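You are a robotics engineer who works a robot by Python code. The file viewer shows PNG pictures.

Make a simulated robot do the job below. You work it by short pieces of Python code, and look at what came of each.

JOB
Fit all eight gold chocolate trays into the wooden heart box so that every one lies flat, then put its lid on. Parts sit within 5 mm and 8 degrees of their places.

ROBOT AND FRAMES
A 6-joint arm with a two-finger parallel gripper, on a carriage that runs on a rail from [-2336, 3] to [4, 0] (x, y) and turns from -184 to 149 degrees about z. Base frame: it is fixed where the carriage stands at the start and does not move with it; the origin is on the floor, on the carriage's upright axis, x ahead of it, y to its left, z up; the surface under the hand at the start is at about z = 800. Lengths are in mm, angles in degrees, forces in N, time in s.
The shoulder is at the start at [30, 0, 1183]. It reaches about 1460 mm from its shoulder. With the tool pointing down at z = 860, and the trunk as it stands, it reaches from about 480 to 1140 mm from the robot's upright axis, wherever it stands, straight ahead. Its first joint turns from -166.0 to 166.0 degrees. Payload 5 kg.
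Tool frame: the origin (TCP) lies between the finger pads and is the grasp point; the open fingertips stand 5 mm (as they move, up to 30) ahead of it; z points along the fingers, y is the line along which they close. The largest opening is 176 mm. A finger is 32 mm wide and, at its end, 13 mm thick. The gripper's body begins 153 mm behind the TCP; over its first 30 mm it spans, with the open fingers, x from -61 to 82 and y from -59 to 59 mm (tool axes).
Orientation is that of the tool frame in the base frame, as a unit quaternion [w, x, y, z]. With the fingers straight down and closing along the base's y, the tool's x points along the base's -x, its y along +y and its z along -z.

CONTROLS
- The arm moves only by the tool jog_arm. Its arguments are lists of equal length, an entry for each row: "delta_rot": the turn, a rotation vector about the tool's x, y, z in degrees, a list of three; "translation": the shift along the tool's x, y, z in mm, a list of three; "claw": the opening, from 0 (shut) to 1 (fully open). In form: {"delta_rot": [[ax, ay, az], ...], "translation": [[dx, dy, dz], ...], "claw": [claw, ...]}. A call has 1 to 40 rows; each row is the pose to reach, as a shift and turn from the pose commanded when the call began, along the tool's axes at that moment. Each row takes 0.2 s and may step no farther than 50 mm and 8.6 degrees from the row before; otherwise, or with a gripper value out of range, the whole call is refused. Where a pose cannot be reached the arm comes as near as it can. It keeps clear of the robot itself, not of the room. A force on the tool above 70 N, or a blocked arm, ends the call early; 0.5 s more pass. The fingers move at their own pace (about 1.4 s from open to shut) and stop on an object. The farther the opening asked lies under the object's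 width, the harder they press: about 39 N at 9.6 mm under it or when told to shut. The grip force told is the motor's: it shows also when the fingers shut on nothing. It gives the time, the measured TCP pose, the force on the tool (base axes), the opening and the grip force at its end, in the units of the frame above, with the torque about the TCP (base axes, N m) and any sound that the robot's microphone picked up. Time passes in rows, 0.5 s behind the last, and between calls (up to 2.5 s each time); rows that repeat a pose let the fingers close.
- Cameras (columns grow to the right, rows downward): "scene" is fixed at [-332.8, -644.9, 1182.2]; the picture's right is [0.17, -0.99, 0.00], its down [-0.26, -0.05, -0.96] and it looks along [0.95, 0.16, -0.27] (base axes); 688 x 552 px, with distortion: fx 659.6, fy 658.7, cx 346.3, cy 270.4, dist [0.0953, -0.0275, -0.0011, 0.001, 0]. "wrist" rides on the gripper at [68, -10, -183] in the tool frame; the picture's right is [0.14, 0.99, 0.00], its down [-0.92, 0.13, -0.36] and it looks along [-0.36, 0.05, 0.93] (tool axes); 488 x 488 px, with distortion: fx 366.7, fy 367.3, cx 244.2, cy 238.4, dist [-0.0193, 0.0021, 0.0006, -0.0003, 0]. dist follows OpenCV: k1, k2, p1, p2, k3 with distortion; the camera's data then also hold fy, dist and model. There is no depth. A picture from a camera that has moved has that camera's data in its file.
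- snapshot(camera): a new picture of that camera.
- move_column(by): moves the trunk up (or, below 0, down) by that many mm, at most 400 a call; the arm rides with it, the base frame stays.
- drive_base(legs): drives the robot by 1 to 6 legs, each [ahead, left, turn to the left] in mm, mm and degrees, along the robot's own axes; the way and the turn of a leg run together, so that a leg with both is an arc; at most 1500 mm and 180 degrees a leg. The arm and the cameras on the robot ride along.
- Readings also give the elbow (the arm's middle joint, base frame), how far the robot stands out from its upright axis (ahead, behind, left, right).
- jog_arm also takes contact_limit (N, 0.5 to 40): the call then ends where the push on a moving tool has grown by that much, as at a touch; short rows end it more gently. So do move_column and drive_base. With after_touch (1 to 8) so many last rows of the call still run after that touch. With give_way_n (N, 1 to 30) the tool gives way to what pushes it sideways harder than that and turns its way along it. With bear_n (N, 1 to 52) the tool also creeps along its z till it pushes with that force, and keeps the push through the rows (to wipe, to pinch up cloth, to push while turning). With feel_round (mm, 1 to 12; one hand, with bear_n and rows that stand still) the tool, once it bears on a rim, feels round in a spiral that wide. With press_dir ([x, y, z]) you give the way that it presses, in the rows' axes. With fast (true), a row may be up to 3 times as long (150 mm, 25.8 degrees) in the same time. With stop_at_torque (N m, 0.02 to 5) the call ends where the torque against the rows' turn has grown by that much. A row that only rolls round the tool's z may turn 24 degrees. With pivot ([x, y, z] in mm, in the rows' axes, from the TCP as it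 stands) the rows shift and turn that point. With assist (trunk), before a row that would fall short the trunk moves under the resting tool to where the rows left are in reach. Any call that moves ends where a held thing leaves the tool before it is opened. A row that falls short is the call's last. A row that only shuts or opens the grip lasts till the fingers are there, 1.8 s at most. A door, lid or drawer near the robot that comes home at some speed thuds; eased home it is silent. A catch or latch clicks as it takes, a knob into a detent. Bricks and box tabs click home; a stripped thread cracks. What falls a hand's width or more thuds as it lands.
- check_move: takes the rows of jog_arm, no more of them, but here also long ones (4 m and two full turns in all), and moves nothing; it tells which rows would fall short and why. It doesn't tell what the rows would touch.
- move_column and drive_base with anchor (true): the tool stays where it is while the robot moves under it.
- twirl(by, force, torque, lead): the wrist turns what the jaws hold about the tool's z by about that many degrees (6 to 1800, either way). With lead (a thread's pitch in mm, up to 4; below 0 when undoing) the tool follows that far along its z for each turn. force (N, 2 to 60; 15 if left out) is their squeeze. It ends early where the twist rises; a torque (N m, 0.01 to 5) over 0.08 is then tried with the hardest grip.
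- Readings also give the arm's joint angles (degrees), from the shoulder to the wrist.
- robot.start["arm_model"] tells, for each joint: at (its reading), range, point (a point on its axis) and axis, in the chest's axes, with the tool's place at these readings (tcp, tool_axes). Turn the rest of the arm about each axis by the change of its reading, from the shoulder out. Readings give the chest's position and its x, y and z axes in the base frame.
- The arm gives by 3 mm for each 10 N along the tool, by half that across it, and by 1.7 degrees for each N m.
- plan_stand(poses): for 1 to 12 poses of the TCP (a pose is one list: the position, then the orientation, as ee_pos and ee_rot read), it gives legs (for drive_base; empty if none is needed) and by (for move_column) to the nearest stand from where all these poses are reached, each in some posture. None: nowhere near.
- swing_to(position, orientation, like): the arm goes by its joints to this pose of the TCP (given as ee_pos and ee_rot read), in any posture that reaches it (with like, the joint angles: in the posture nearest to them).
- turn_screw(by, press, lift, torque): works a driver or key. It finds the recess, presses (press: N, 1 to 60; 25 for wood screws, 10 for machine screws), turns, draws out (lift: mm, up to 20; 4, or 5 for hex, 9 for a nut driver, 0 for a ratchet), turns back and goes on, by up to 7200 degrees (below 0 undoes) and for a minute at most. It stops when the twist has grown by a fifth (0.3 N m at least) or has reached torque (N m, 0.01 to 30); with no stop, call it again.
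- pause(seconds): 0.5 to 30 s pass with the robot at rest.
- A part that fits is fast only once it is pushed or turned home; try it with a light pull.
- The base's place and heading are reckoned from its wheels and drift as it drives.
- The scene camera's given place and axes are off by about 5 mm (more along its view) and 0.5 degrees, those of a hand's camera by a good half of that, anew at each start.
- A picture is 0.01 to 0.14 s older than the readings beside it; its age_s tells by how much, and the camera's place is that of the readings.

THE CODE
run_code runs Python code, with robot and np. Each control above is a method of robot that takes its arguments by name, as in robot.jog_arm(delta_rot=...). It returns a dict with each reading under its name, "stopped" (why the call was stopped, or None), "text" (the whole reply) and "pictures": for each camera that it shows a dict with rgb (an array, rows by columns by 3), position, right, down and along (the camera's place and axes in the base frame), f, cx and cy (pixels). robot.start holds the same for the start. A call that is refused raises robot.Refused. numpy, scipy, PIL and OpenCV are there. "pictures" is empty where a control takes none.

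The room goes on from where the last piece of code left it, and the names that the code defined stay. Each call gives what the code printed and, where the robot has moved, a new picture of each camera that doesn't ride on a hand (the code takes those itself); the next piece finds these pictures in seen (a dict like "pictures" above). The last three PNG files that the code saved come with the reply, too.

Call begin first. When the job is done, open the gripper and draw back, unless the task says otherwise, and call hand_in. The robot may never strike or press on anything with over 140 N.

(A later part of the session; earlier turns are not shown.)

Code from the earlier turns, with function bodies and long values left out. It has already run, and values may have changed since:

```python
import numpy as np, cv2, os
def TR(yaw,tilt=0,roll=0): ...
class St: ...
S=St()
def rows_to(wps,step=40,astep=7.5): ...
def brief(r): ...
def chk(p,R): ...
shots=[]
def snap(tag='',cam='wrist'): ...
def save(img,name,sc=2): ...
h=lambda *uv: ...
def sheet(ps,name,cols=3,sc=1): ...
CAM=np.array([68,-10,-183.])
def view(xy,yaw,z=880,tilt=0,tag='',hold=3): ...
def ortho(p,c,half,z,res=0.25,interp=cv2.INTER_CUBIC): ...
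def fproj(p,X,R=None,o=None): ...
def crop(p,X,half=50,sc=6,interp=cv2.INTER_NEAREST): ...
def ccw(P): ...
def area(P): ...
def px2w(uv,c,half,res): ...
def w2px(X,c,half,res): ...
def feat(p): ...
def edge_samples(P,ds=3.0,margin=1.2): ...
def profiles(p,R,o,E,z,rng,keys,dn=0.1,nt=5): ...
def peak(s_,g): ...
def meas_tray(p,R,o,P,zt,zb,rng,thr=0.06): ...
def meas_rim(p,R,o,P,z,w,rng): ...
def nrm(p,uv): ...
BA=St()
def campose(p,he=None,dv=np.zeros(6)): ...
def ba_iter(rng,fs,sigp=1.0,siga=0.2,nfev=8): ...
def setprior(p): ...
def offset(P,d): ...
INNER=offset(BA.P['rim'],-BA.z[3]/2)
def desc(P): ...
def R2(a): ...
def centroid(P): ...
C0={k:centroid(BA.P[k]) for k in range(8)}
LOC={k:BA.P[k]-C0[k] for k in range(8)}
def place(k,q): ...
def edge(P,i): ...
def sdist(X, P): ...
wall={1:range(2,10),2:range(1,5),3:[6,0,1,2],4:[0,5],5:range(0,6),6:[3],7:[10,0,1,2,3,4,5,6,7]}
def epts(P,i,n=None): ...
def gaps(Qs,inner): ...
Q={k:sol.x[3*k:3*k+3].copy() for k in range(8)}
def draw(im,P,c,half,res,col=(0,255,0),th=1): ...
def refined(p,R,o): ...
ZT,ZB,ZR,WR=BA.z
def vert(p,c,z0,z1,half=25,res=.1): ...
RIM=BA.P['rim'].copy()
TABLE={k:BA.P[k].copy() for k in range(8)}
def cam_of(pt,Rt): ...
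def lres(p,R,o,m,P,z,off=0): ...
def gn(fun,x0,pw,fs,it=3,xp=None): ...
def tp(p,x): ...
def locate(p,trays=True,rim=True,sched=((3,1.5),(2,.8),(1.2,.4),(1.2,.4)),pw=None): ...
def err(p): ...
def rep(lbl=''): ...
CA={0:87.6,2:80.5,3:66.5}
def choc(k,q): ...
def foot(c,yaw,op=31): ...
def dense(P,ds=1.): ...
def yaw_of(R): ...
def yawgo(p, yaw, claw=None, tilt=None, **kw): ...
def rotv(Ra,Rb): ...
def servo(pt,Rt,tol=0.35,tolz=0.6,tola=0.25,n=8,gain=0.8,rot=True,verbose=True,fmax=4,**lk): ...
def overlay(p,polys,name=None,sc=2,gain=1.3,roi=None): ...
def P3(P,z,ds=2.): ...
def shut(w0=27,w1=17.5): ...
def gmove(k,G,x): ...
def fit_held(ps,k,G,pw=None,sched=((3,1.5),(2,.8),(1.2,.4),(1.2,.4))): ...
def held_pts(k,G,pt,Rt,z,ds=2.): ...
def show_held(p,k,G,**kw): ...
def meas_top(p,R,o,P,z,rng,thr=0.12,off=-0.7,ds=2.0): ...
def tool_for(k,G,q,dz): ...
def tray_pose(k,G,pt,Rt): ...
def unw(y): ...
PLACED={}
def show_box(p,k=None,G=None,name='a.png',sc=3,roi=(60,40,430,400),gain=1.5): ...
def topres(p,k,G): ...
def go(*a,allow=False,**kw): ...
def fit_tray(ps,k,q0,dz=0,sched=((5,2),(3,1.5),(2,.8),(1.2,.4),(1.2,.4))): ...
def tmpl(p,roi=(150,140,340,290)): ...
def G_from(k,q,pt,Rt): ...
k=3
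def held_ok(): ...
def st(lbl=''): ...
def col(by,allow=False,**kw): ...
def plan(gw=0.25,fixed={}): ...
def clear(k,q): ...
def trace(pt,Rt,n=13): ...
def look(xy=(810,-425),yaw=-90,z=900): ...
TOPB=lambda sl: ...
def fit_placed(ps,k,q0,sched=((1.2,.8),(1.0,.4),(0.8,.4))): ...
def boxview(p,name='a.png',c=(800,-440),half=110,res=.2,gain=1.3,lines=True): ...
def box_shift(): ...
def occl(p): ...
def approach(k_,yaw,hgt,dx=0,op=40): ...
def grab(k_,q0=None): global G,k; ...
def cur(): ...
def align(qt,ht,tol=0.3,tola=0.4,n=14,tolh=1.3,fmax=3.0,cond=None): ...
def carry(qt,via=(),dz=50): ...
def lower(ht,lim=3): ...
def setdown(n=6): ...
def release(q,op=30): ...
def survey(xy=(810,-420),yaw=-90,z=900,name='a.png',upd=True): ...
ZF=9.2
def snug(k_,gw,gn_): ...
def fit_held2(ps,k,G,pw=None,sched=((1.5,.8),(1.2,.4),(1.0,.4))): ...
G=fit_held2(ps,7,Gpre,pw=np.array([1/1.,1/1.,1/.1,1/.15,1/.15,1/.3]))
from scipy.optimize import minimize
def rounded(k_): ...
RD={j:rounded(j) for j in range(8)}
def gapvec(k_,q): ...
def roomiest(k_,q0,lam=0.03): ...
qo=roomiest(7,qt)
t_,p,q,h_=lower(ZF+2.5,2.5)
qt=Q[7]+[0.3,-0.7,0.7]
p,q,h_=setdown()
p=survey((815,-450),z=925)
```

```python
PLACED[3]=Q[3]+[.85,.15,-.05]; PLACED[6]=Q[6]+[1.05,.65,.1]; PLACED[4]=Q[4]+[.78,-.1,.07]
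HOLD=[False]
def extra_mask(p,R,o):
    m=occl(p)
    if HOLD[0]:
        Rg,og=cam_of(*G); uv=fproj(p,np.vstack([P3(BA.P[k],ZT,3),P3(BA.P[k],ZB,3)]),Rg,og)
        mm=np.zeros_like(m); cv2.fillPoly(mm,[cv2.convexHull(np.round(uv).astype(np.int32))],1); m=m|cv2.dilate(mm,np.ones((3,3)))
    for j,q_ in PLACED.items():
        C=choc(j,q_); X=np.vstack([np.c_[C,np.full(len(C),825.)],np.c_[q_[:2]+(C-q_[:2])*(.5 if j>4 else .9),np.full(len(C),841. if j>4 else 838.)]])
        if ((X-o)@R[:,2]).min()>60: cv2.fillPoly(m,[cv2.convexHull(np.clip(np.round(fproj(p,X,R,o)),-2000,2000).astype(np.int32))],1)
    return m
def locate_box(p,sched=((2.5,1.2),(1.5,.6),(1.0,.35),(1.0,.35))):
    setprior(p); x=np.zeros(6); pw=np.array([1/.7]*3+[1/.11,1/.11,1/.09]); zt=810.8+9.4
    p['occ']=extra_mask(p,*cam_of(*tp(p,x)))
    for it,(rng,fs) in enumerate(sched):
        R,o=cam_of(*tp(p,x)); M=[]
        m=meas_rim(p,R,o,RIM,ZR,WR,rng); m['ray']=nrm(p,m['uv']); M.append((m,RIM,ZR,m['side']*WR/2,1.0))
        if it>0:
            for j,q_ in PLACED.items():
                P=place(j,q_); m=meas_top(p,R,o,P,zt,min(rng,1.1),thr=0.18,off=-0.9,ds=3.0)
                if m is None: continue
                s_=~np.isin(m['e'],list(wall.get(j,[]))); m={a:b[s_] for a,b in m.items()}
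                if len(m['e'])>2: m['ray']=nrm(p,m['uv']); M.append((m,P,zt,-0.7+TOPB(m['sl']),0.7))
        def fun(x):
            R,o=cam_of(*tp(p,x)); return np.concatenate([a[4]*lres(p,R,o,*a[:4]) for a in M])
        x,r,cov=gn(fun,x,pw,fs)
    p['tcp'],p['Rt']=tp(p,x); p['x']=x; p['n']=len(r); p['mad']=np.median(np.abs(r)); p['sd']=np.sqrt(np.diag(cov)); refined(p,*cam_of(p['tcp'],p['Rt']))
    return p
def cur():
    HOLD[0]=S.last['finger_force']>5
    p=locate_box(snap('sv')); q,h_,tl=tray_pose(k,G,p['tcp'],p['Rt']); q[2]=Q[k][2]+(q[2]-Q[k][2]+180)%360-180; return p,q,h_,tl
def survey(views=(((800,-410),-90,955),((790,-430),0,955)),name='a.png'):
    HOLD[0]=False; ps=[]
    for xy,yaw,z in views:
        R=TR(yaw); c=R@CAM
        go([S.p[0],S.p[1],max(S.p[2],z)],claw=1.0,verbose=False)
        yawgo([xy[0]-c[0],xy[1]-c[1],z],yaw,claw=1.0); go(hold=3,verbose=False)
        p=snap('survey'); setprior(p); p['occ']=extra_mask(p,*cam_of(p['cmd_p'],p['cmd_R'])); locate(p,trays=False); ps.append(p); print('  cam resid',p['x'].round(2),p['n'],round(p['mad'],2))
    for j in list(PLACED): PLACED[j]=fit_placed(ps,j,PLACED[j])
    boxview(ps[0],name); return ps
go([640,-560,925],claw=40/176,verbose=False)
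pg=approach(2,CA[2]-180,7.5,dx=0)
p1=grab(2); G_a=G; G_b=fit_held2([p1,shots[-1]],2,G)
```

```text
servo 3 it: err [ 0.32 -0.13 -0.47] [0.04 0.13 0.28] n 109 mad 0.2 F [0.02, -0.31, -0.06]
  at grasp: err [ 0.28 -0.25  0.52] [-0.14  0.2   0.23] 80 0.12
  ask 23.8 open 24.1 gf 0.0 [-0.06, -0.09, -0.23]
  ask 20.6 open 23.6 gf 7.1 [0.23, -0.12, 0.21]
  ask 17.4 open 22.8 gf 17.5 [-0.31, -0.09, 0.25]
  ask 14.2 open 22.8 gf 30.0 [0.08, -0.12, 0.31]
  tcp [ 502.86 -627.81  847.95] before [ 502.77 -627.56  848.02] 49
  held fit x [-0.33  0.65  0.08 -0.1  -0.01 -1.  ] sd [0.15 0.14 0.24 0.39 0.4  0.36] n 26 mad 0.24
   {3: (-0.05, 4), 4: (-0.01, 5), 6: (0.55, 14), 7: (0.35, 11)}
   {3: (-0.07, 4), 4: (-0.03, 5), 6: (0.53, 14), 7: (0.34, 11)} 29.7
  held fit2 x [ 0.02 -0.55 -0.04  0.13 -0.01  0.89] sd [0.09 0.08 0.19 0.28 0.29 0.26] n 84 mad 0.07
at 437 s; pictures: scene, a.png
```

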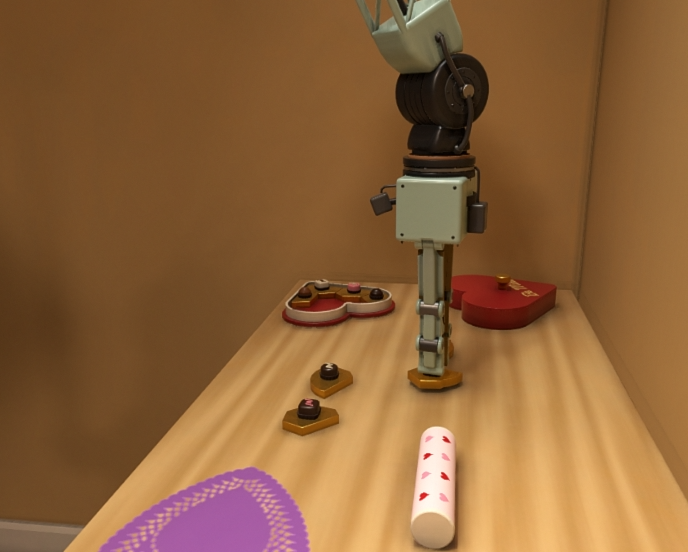

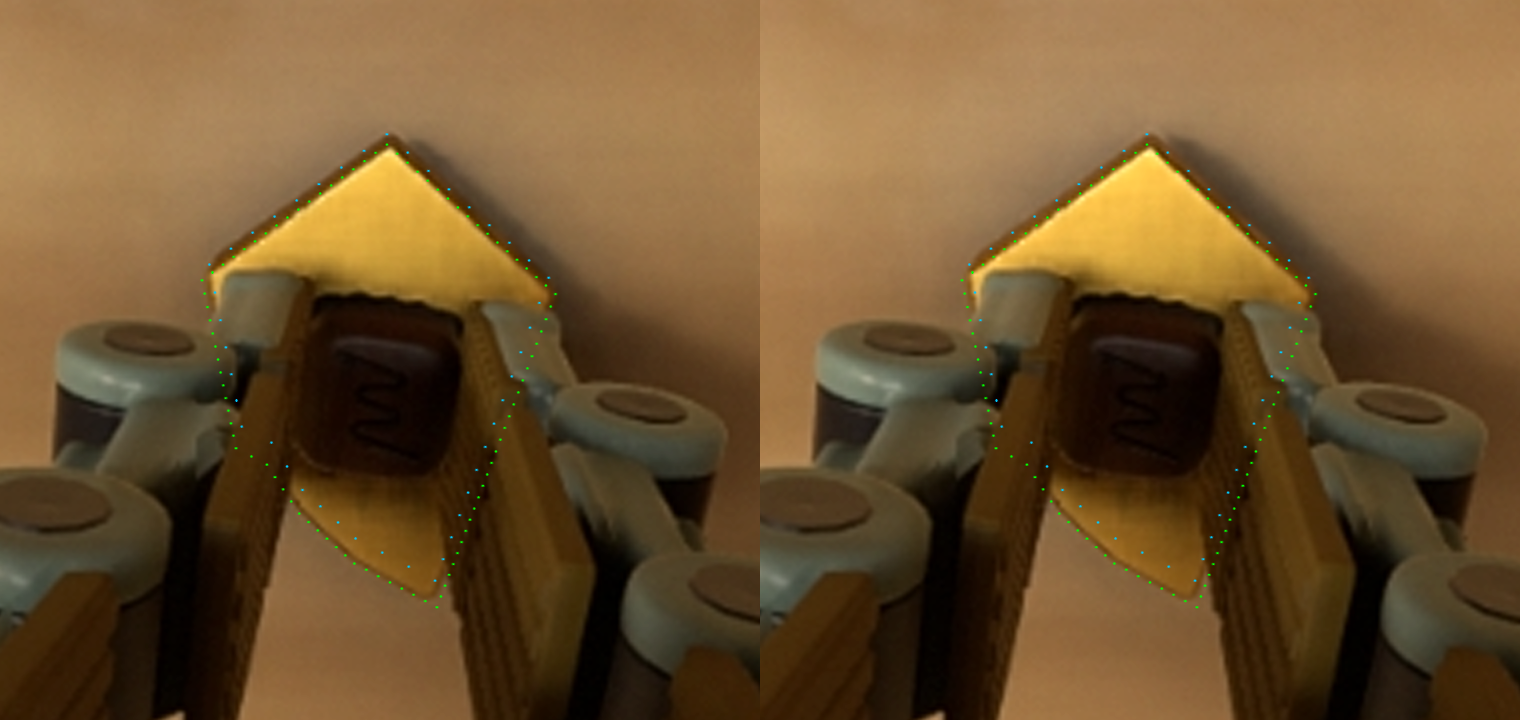

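```python
G=G_b
def grab(k_,q0=None):
    global k,G
    k=k_; q0=np.r_[C0[k],0] if q0 is None else q0
    shut(27,14.2); TABLE.pop(k)
    p1=snap('shut'); col(6); p2=snap('lift'); held_ok()
    G=fit_held2([p1,p2],k,G_from(k,q0,pg['tcp'],pg['Rt']),pw=np.array([1/1.,1/1.,1/.15,1/.2,1/.2,1/(1.5 if k in CA else .4)])); print('  ',topres(p1,k,G),topres(p2,k,G))
    sheet([show_held(p1,k,G,sc=4,roi=(150,120,340,300)),show_held(p2,k,G,sc=4,roi=(150,120,340,300))],'a.png',2)
    return p1
qt=snug(2,0.05,{4:1.1,7:0.9}); qo=roomiest(2,qt)
carry(qo,via=[(560,-560),(690,-540)]); align(qo,50,tol=0.8,tolh=3,tola=0.6)
t_,p,q,h_=lower(28); assert not t_
p,q,h_=align(qo,28,tol=0.25,tolh=1.5,n=16); print(gapvec(k,q),p['sd'].round(2),topres(p,k,G)); show_box(p,k,G);
```

```text
target dq [-0.4  -0.56 -0.47] {'wall': -0.02, 7: [1.67, 0.48], 4: [2.02, 1.8]}
  roomiest dq [0.55 0.19 0.06] {'wall': 1.16, 4: 1.16, 7: 1.17}
  align 4 it ok=True: dq [ 0.71 -0.11  0.15] err [ 0.15 -0.3   0.09] h 49.47 tilt [-0.16 -0.26] F [-0.14, 0.08, -0.52] n 269 0.1 {'wall': 1.14, 7: [1.17, 0.59], 4: [0.76, 0.91]}
  lower: dq [ 1.41 -0.04  0.15] h 28.54 F [0.01, 0.28, -0.27] 
  align 16 it ok=False: dq [ 0.16 -0.45  0.16] err [-0.39 -0.64  0.1 ] h 27.48 tilt [-0.18 -0.19] F [-0.53, -0.03, 0.2] n 262 0.1 {'wall': 0.63, 7: [1.12, 0.55], 4: [1.33, 1.49]}
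{'wall': np.float64(0.5168064100611638), 4: np.float64(1.5871991783780324), 7: np.float64(0.808800905621356)} [0.11 0.12 0.11 0.09 0.08 0.04] {}
at 462 s; pictures: scene, a.png
```

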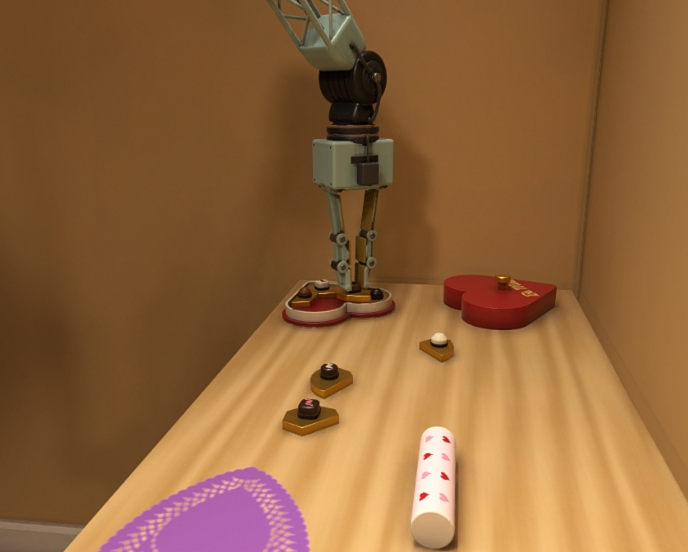

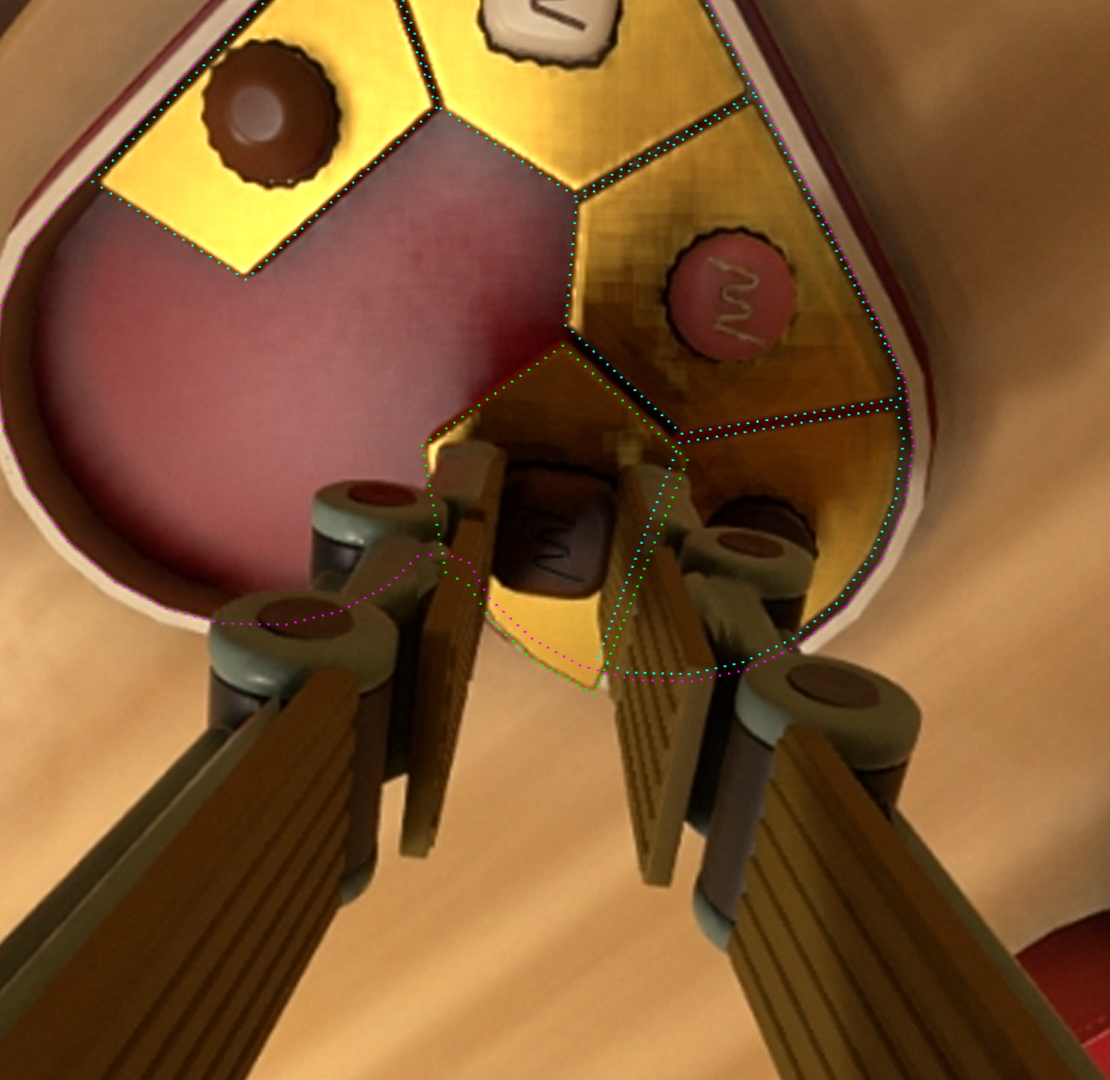

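```python
def insert(qo,need=0.55,steps=(26,23,21.5,18.5,15,ZF+2.5)):
    cond=lambda q:min(gapvec(k,q).values())>need
    for ht in steps:
        p,q,h_,tl=cur()
        if h_-ht<0.7: continue
        if h_>20 and not cond(q): p,q,h_=align(qo,h_,tol=0.2,tolh=1.3,n=16,cond=cond)
        t_,p,q,h_=lower(ht,2.5); print('     ',{a:round(float(b),2) for a,b in gapvec(k,q).items()})
        if t_ or S.last['mean force'][2]>2: print('blocked'); return False
    return True
def topres(p,k,G):
    u=dict(p); u['occ']=occl(p); R,o=cam_of(*G); m=meas_top(u,R,o,BA.P[k],810.8,1.2); d=m['d']-TOPB(m['sl'])
    return {int(e):(round(float(np.median(d[m['e']==e])),2),int((m['e']==e).sum())) for e in np.unique(m['e'])}
ok=insert(qo)
if ok:
    qt=Q[2]+[-0.3,-0.65,-0.2]; print(gapvec(2,qt))
    p,q,h_=align(qt,ZF+2.5,n=10); print(gapvec(2,q),topres(p,k,G)); show_box(p,k,G)
```

```text
align 1 it ok=True: dq [1.09 0.65 0.16] err [0.54 0.46 0.1 ] h 28.42 tilt [-0.17 -0.2 ] F [-0.41, 0.02, -0.48] n 258 0.09 {'wall': 1.54, 7: [1.66, 1.08], 4: [0.32, 0.48]}
  lower: dq [0.9  0.77 0.15] h 26.0 F [-0.39, 0.14, -0.33] 
      {'wall': 1.34, 4: 0.76, 7: 1.55}
  lower: dq [ 1.01 -0.11  0.16] h 22.4 F [0.07, 0.03, -0.08] 
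      {'wall': 1.43, 4: 0.72, 7: 0.72}
  lower: dq [ 1.01 -0.1   0.16] h 22.4 F [-0.08, 0.06, -0.26] 
      {'wall': 1.44, 4: 0.71, 7: 0.73}
  lower: dq [0.87 0.1  0.18] h 17.87 F [0.17, -0.33, -0.09] 
      {'wall': 1.39, 4: 0.84, 7: 0.99}
  lower: dq [0.71 0.3  0.16] h 15.29 F [-0.01, 0.38, 0.06] 
      {'wall': 1.29, 4: 0.98, 7: 1.22}
  lower: dq [0.69 0.29 0.16] h 11.59 F [-0.12, -0.06, -0.43] 
      {'wall': 1.28, 4: 1.0, 7: 1.22}
{'wall': np.float64(0.01123555849928018), 4: np.float64(2.0673527918265817), 7: np.float64(0.7286308443799596)}
  align 1 it ok=True: dq [-0.17 -0.88  0.16] err [ 0.13 -0.23  0.36] h 11.47 tilt [-0.18 -0.24] F [-0.34, -0.44, -0.01] n 251 0.11 {'wall': 0.15, 7: [0.9, 0.32], 4: [1.69, 1.84]}
{'wall': np.float64(0.09352600902917613), 4: np.float64(1.946143032134814), 7: np.float64(0.5862833321324439)} {3: (0.6, 4), 4: (0.6, 6), 6: (0.58, 14), 7: (0.61, 12)}
at 472 s; pictures: scene, a.png
```

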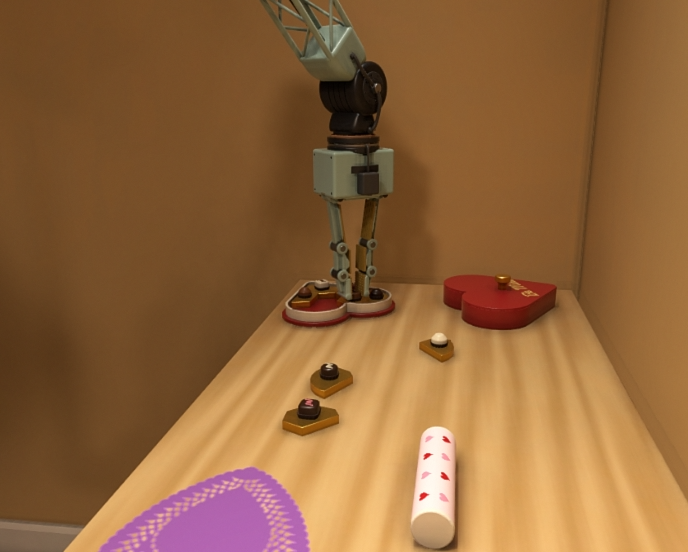

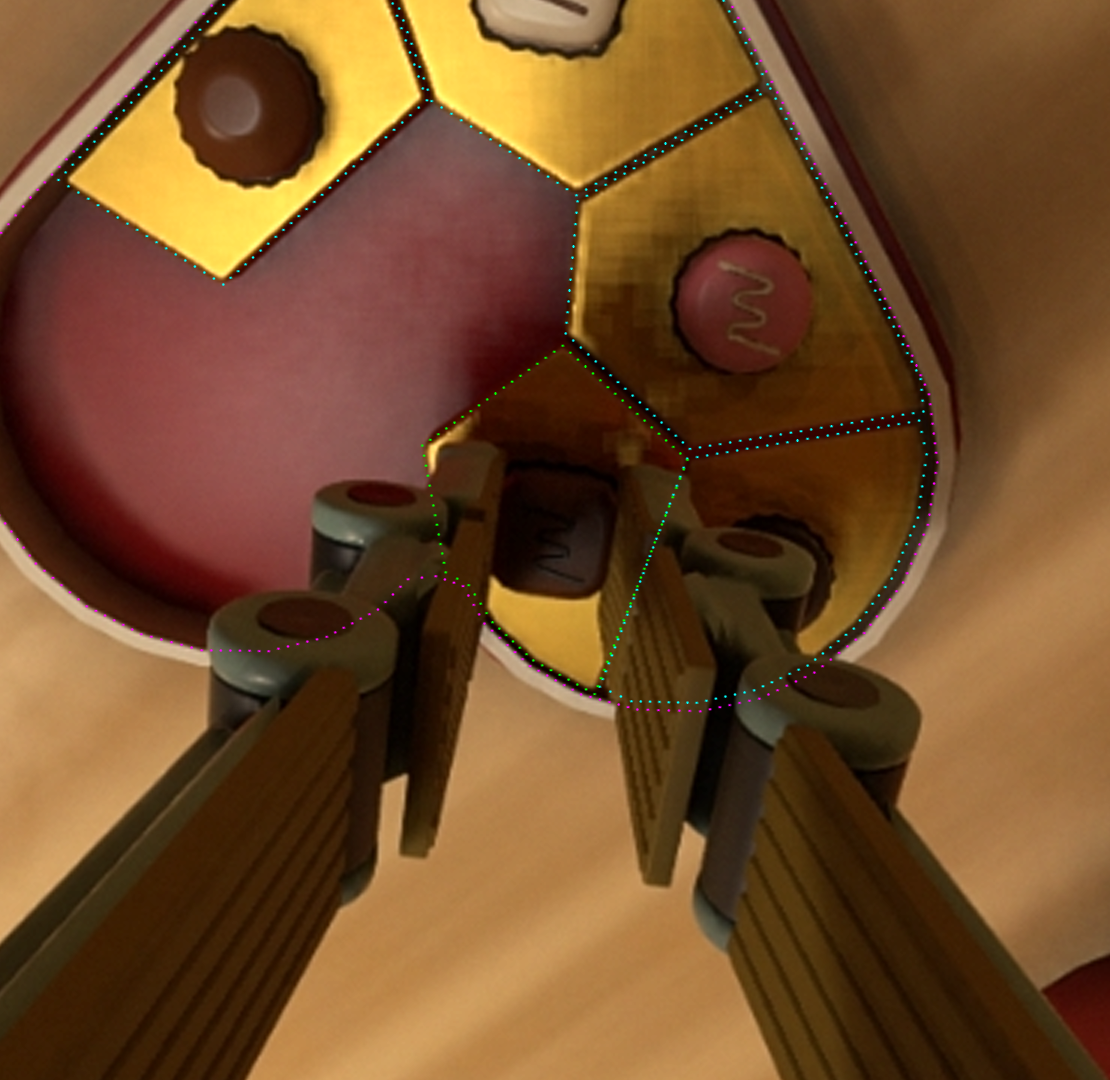

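```python
sheet([show_held(p1,k,G,sc=5,roi=(170,130,320,290)),show_held(p,k,G,sc=5,roi=(170,130,320,290),gain=1.8)],'a.png',2)
print(topres(p1,k,G),topres(p,k,G))
u=dict(p); u['occ']=occl(p); m=meas_top(u,*cam_of(*G),BA.P[k],810.8,1.2); print(m['d'].round(2),m['sl'].round(2))
```

```text
{3: (0.02, 4), 4: (0.1, 5), 6: (0.05, 14), 7: (0.05, 12)} {3: (0.6, 4), 4: (0.6, 6), 6: (0.58, 14), 7: (0.61, 12)}
[ 0.11  0.27  0.21 -0.12  0.14  0.1   0.17  0.05  0.08  0.16  0.64  0.6
  0.56  0.15  0.44  0.41  0.5   0.55  0.54  0.63  0.62  0.63  0.65  0.71
  0.63  0.6   0.59  0.63  0.69  0.72  0.72  0.82  1.03  0.26  0.01 -0.06] [-0.34 -0.34 -0.34 -0.34 -0.41 -0.41 -0.41 -0.41 -0.41 -0.41  0.12  0.12
  0.12  0.12  0.12  0.12  0.12  0.12  0.12  0.12  0.12  0.12  0.12  0.12
  0.13  0.13  0.13  0.13  0.13  0.13  0.13  0.13  0.13  0.13  0.13  0.13]
at 472 s; pictures: a.png
```

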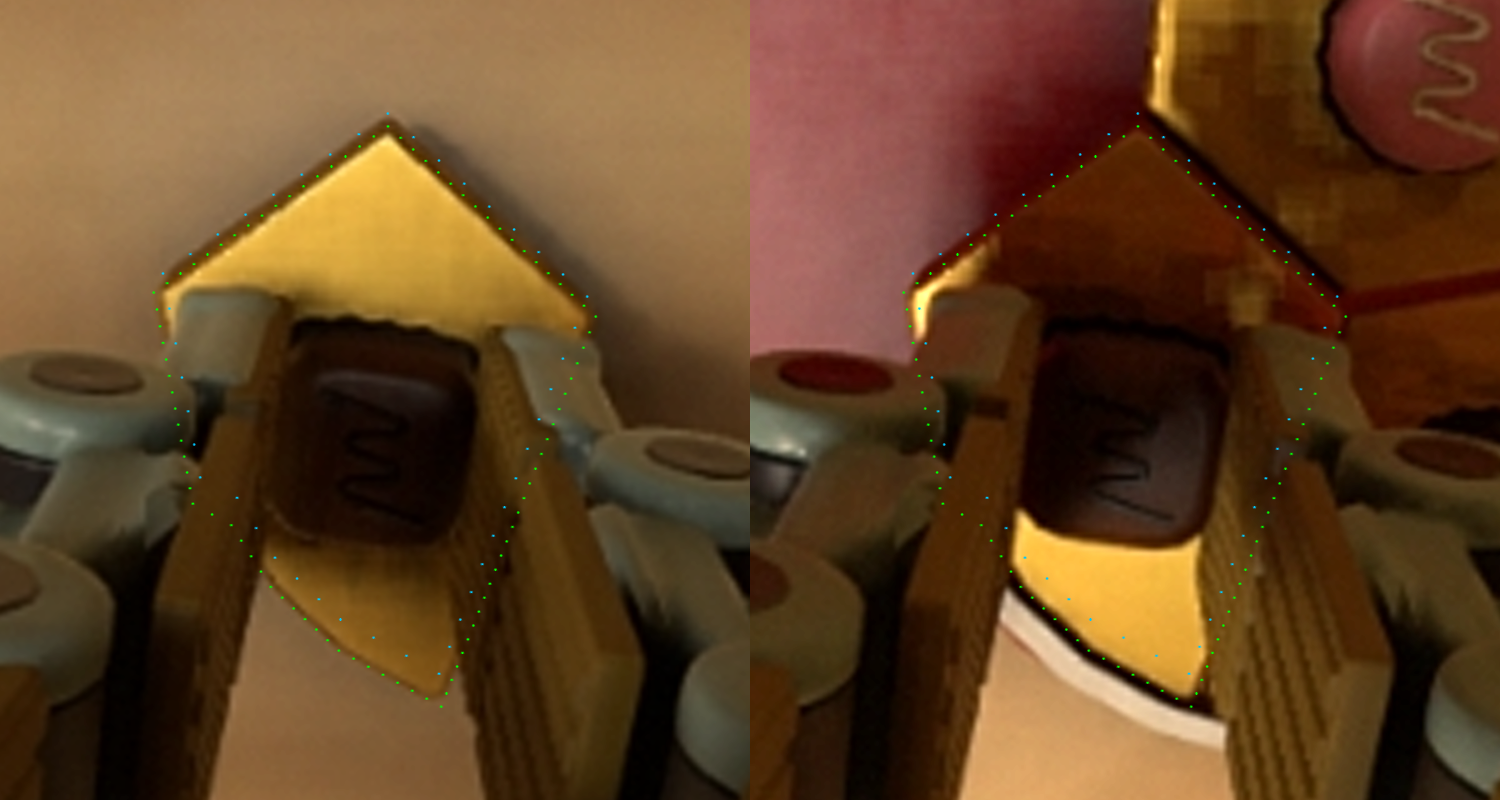

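```python
p,q,h_=setdown(); assert h_<ZF+1.0
release(q,29)
ps=survey()
for kk in (5,1):
    res_=[]
    for y in range(-180,0,4):
        for dx in (-7,-5,-3,0,3,5,7):
            c=Q[kk][:2]-(TR(y)@np.array([dx,0,0]))[:2]; F=foot(c,y)
            w=-sdist(dense(F),INNER).max(); nb=min(sdist(choc(j,Q[j]),F).min() for j in list(PLACED)+([5] if kk==1 else []))
            res_.append((round(min(w,nb),1),y,dx,round(w,1),round(nb,1)))
    print(kk,[tuple(map(float,r_)) for r_ in sorted(res_)[::-1][:8]])
```

```text
set: dq [-0.16 -0.82  0.17] h 8.9 F [0.08, 0.02, 2.57] {'wall': 0.19, 7: [0.94, 0.38], 4: [1.67, 1.83]} {3: (0.44, 4), 4: (0.51, 6), 6: (0.38, 14), 7: (0.6, 12)}
  released 29.1 [-0.07, -0.07, 0.5]
  cam resid [-0.33  0.17  0.7   0.04  0.04 -0.05] 232 0.07
  cam resid [ 0.18 -0.19 -0.08  0.03 -0.01 -0.1 ] 206 0.07
  placed 3 dq [ 0.82  0.16 -0.01] n 180 mad 0.23 {'wall': -0.09, 6: [0.78, 0.75], 4: [1.04, 0.9]}
  placed 6 dq [1.08 0.62 0.17] n 171 mad 0.32 {'wall': -0.12, 3: [0.7, 0.78]}
  placed 4 dq [ 0.59 -0.26 -0.05] n 157 mad 0.26 {'wall': -0.06, 2: [1.67, 1.44], 7: [1.7, 1.41], 3: [1.15, 1.21]}
  placed 7 dq [-0.45 -0.78  0.55] n 151 mad 0.23 {'wall': -0.43, 2: [0.39, 0.83], 4: [1.46, 1.65]}
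  placed 2 dq [ 0.15 -1.04  0.8 ] n 148 mad 0.3 {'wall': 0.29, 7: [0.1, 0.27], 4: [1.02, 1.62]}
5 [(7.0, -116.0, -7.0, 7.0, 10.9), (6.0, -120.0, -7.0, 6.0, 10.9), (5.8, -112.0, -7.0, 5.8, 11.3), (5.4, -116.0, -5.0, 5.4, 10.2), (4.7, -108.0, -7.0, 4.7, 12.1), (4.4, -124.0, -7.0, 4.4, 11.1), (4.2, -112.0, -5.0, 4.2, 10.3), (4.0, -120.0, -5.0, 4.0, 10.4)]
1 [(4.9, -56.0, 7.0, 4.9, 5.2), (4.4, -52.0, 5.0, 4.4, 5.8), (4.2, -48.0, 5.0, 5.1, 4.2), (3.8, -52.0, 7.0, 6.0, 3.8), (3.8, -60.0, 7.0, 3.8, 6.3), (3.6, -48.0, 3.0, 3.6, 6.2), (3.4, -56.0, 5.0, 3.4, 7.2), (3.0, -64.0, 7.0, 3.0, 7.3)]
at 492 s; pictures: scene, a.png
```

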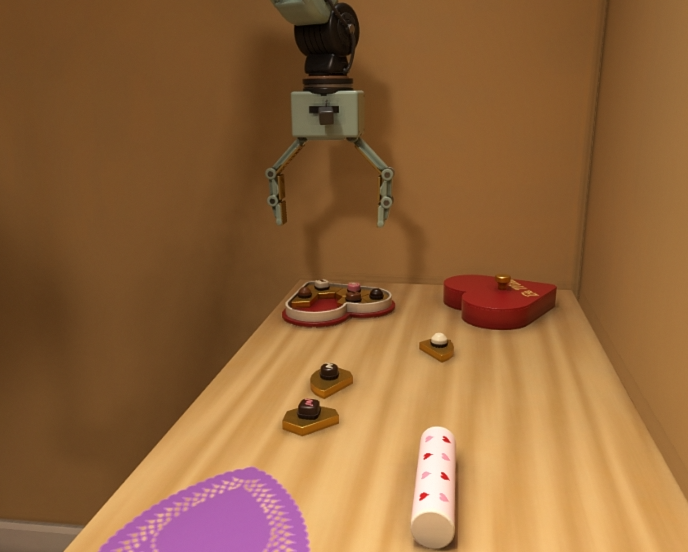

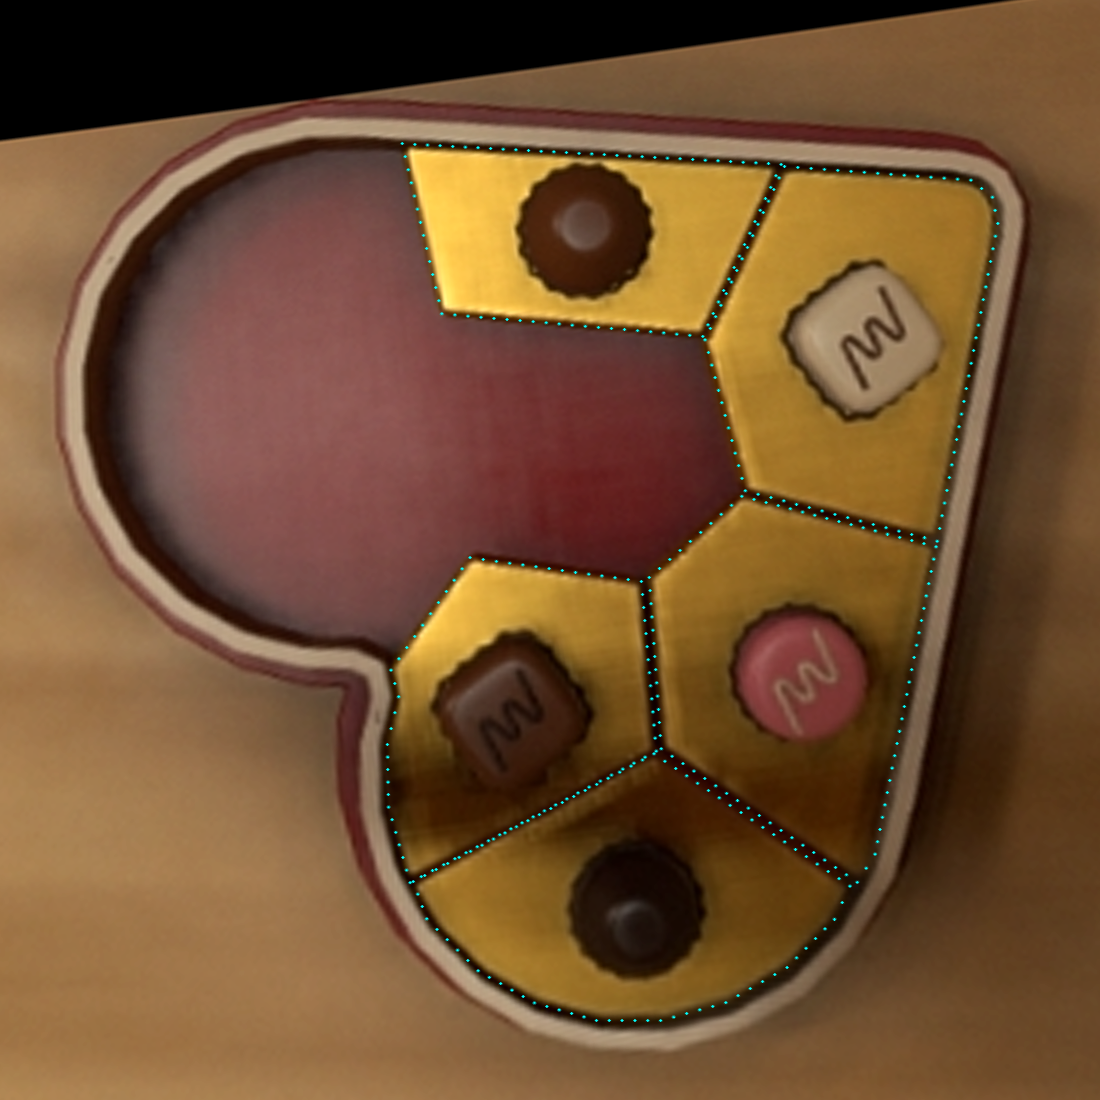

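```python
PLACED[2]=Q[2]+[0.0,-0.93,0.5]
go([680,-560,930],claw=40/176,verbose=False)
pg=approach(5,-116-Q[5][2],3.3,dx=-5)
p1=grab(5)
QO=plan(0.0,PLACED); print({j:(QO[j]-Q[j]).round(2) for j in (5,1,0)},[g.mean().round(2).item() for g in gaps(QO,INNER)[0]])
qt=snug(5,0.0,1.0); qo=roomiest(5,qt)
```

```text
servo 3 it: err [ 0.01 -0.35  0.45] [-0.    0.14 -0.16] n 28 mad 0.17 F [0.39, -0.13, -0.29]
  at grasp: err [-0.22 -1.19  0.14] [ 0.04  0.13 -0.17] 24 0.48
  ask 23.8 open 24.1 gf 0.0 [-0.05, -0.24, -0.35]
  ask 20.6 open 23.2 gf 9.0 [-0.09, 0.45, -0.01]
  ask 17.4 open 23.2 gf 21.2 [0.08, 0.06, 0.18]
  ask 14.2 open 23.2 gf 30.4 [-0.11, 0.1, -0.32]
  held fit2 x [ 0.23 -0.02  0.06 -0.11  0.    0.14] sd [0.17 0.1  0.15 0.19 0.2  0.36] n 41 mad 0.13
   {2: (-0.24, 2), 7: (-0.08, 6), 8: (-0.06, 9)} {2: (-0.44, 1), 7: (-0.11, 6), 8: (-0.07, 9)}
{5: array([-0.61, -0.43, -0.22]), 1: array([-0.26,  0.7 , -0.85]), 0: array([ 0.06, -0.08,  0.21])} [1.39, 1.27, 1.46, 1.46, 1.16, 1.55, 1.9, 0.74, 1.89, 1.53, 0.39, 1.44, 1.56, 1.18]
  target dq [-0.34 -0.67  0.17] {'wall': -0.1, 2: [1.31, 1.03]}
  roomiest dq [ 0.68  2.69 -1.08] {'wall': 2.2, 2: 2.2}
at 506 s; pictures: scene, a.png
```

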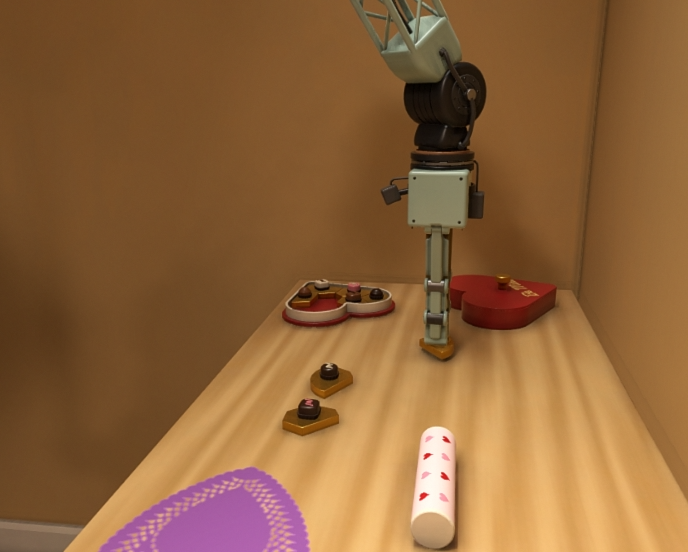

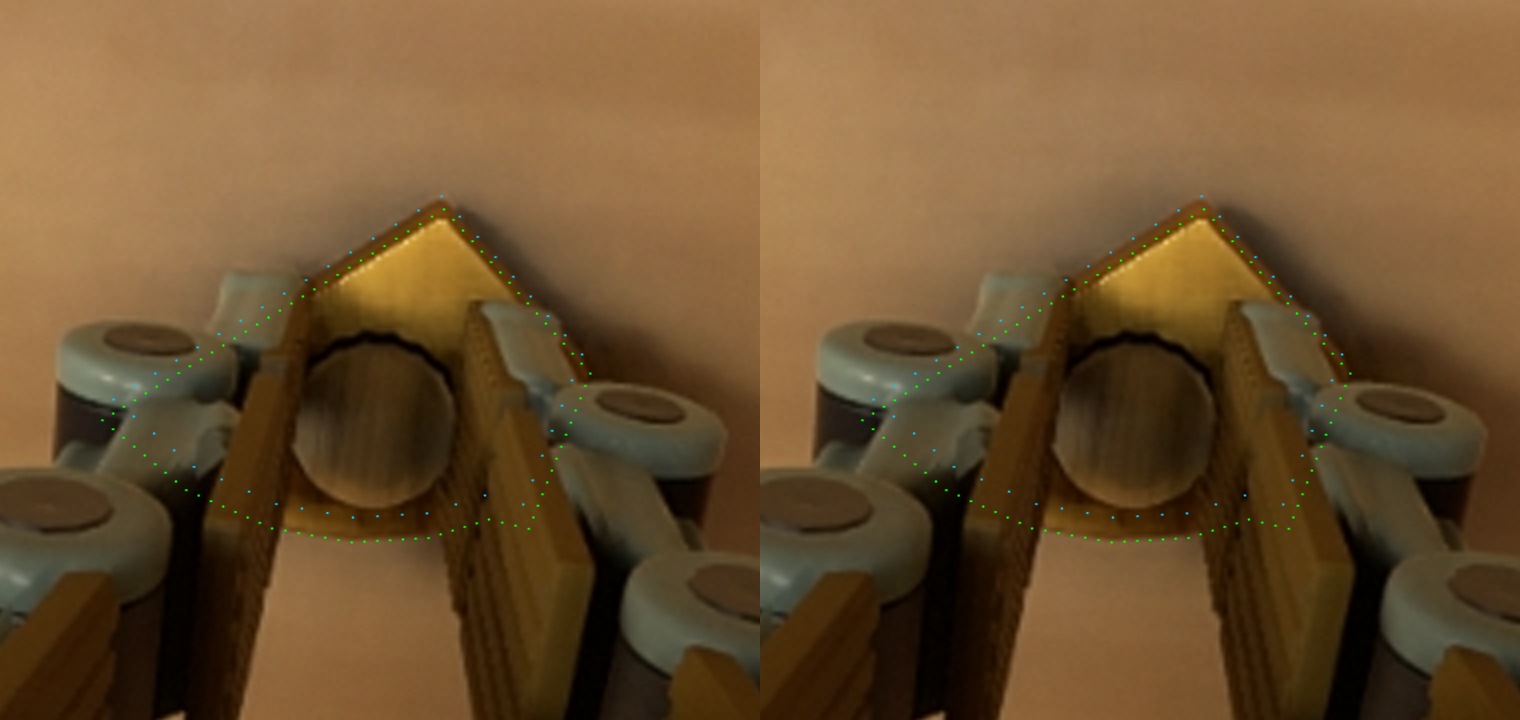

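```python
carry(qo,via=[(650,-540)]); align(qo,50,tol=0.8,tolh=3,tola=0.6)
ok=insert(qo,need=1.0,steps=(28,18,ZF+2.5)); assert ok
qt=Q[5]+[-0.45,-0.6,0.1]
p,q,h_=align(qt,ZF+2.5,n=12); print(gapvec(k,q),topres(p,k,G)); show_box(p,k,G);
```

```text
align 2 it ok=True: dq [ 0.75  2.26 -1.04] err [ 0.06 -0.43  0.05] h 49.85 tilt [ 0.03 -0.17] F [0.09, -0.35, -0.42] n 301 0.15 {'wall': 2.53, 2: [2.38, 1.53]}
  lower: dq [ 0.52  2.16 -1.03] h 28.38 F [-0.04, 0.16, 0.07] 
      {'wall': 1.88, 2: 1.99}
  lower: dq [ 0.55  2.02 -1.03] h 17.41 F [0.52, -0.18, 0.13] 
      {'wall': 1.87, 2: 1.89}
  lower: dq [ 0.53  1.98 -1.02] h 11.74 F [-0.03, -0.13, -0.29] 
      {'wall': 1.84, 2: 1.87}
  align 3 it ok=True: dq [-0.5  -0.48 -0.24] err [-0.05  0.12 -0.34] h 12.08 tilt [ 0.   -0.19] F [0.3, 0.15, -0.38] n 296 0.14 {'wall': 0.03, 2: [1.64, 1.17]}
{'wall': np.float64(-0.10473005714914102), 2: np.float64(1.4372418557974982)} {2: (0.51, 3), 3: (0.55, 4), 7: (0.67, 3), 8: (0.36, 9)}
at 523 s; pictures: scene, a.png
```

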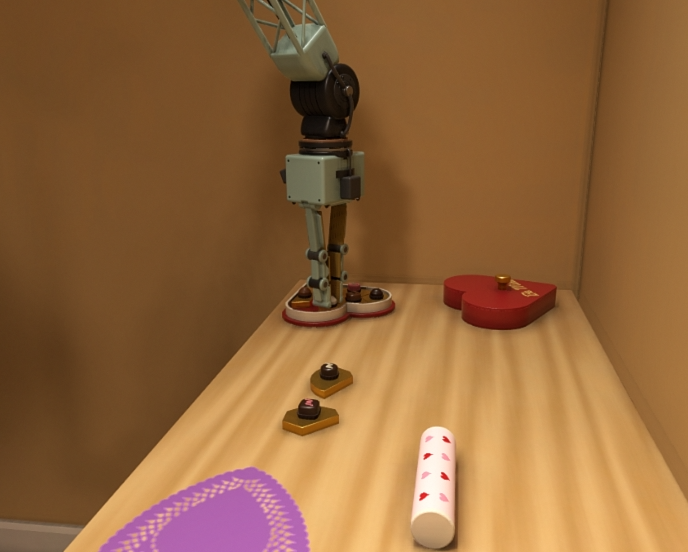

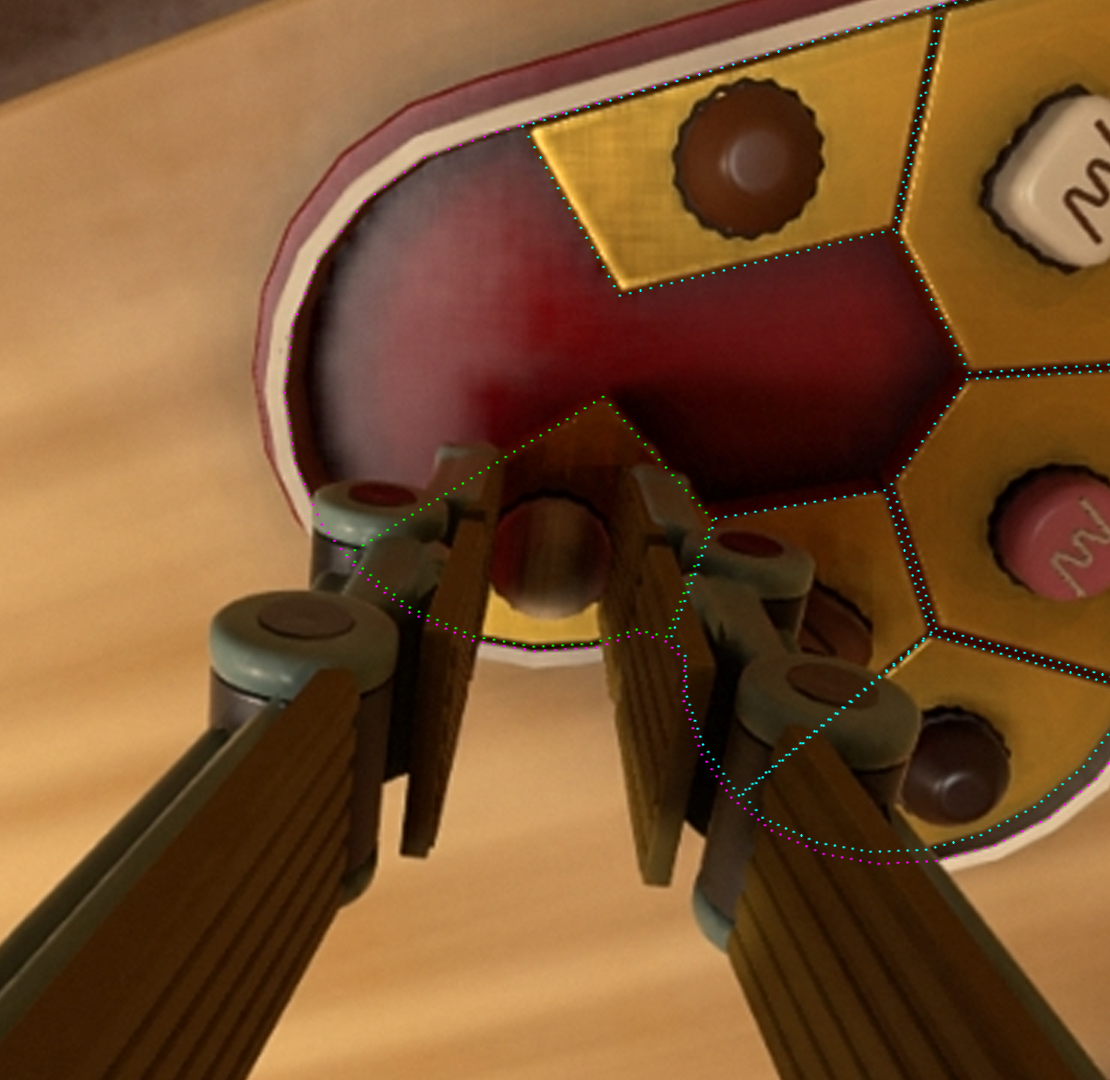

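```python
p,q,h_=setdown(); assert h_<ZF+1.0
release(q,30)
ps=survey(views=(((775,-410),-90,930),((770,-420),0,930)),name='b.png')
qo=roomiest(1,Q[1].copy())
go([600,-470,930],claw=40/176,verbose=False)
pg=approach(1,-52-Q[1][2],4.5,dx=5)
p1=grab(1)
```

```text
set: dq [-0.51 -0.48 -0.25] h 9.0 F [0.11, 0.14, 2.54] {'wall': 0.02, 2: [1.65, 1.17]} {2: (0.52, 3), 3: (0.48, 4), 7: (0.68, 6), 8: (0.39, 9)}
  released 29.6 [-0.18, 0.19, 0.51]
  cam resid [-0.1   0.31  0.62  0.1   0.   -0.07] 228 0.08
  cam resid [-0.18 -0.46  0.53 -0.01  0.03 -0.03] 220 0.07
  placed 3 dq [ 0.72  0.07 -0.04] n 172 mad 0.23 {'wall': 0.0, 6: [0.74, 0.64], 4: [1.11, 1.02]}
  placed 6 dq [1.15 0.59 0.22] n 174 mad 0.3 {'wall': -0.12, 3: [0.55, 0.68]}
  placed 4 dq [ 0.5  -0.45 -0.  ] n 151 mad 0.23 {'wall': -0.02, 2: [1.54, 1.14], 7: [1.43, 1.28], 3: [1.21, 1.33]}
  placed 7 dq [-0.42 -0.8   0.42] n 143 mad 0.23 {'wall': -0.39, 2: [0.4, 0.4], 4: [1.36, 1.4]}
  placed 2 dq [ 0.16 -1.04  0.71] n 154 mad 0.3 {'wall': 0.3, 5: [1.3, 1.89], 7: [0.1, 0.31], 4: [0.94, 1.47]}
  placed 5 dq [-0.44 -0.74  0.01] n 154 mad 0.21 {'wall': -0.18, 2: [1.61, 1.15]}
  roomiest dq [ 0.5  -0.36  0.1 ] {'wall': 1.13, 6: 1.82, 5: 1.13}
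  servo 3 it: err [ 0.19 -0.39 -0.76] [-0.21  0.11  0.04] n 91 mad 0.23 F [-0.01, -0.02, 0.2]
  at grasp: err [ 0.23 -0.32 -0.01] [-0.16  0.3   0.02] 86 0.21
  ask 23.8 open 23.6 gf 0.8 [0.11, 0.22, -0.13]
  ask 20.6 open 23.6 gf 7.6 [0.04, -0.48, -0.2]
  ask 17.4 open 23.6 gf 17.7 [0.25, 0.17, -0.05]
  ask 14.2 open 23.6 gf 30.0 [-0.08, -0.06, -0.09]
  held fit2 x [-0.29  0.06  0.02 -0.1   0.06  0.29] sd [0.1  0.06 0.14 0.19 0.2  0.21] n 94 mad 0.12
   {1: (0.1, 2), 2: (0.07, 6), 3: (-0.07, 4), 4: (-0.09, 5), 5: (-0.08, 4), 6: (0.01, 4), 7: (0.11, 5), 8: (0.17, 4), 10: (-0.0, 7)} {1: (0.07, 2), 2: (-0.03, 6), 3: (-0.1, 4), 4: (-0.12, 5), 5: (-0.1, 4), 6: (-0.01, 4), 7: (0.09, 5), 8: (0.15, 4), 10: (-0.01, 6)}
at 556 s; pictures: scene, b.png, a.png
```

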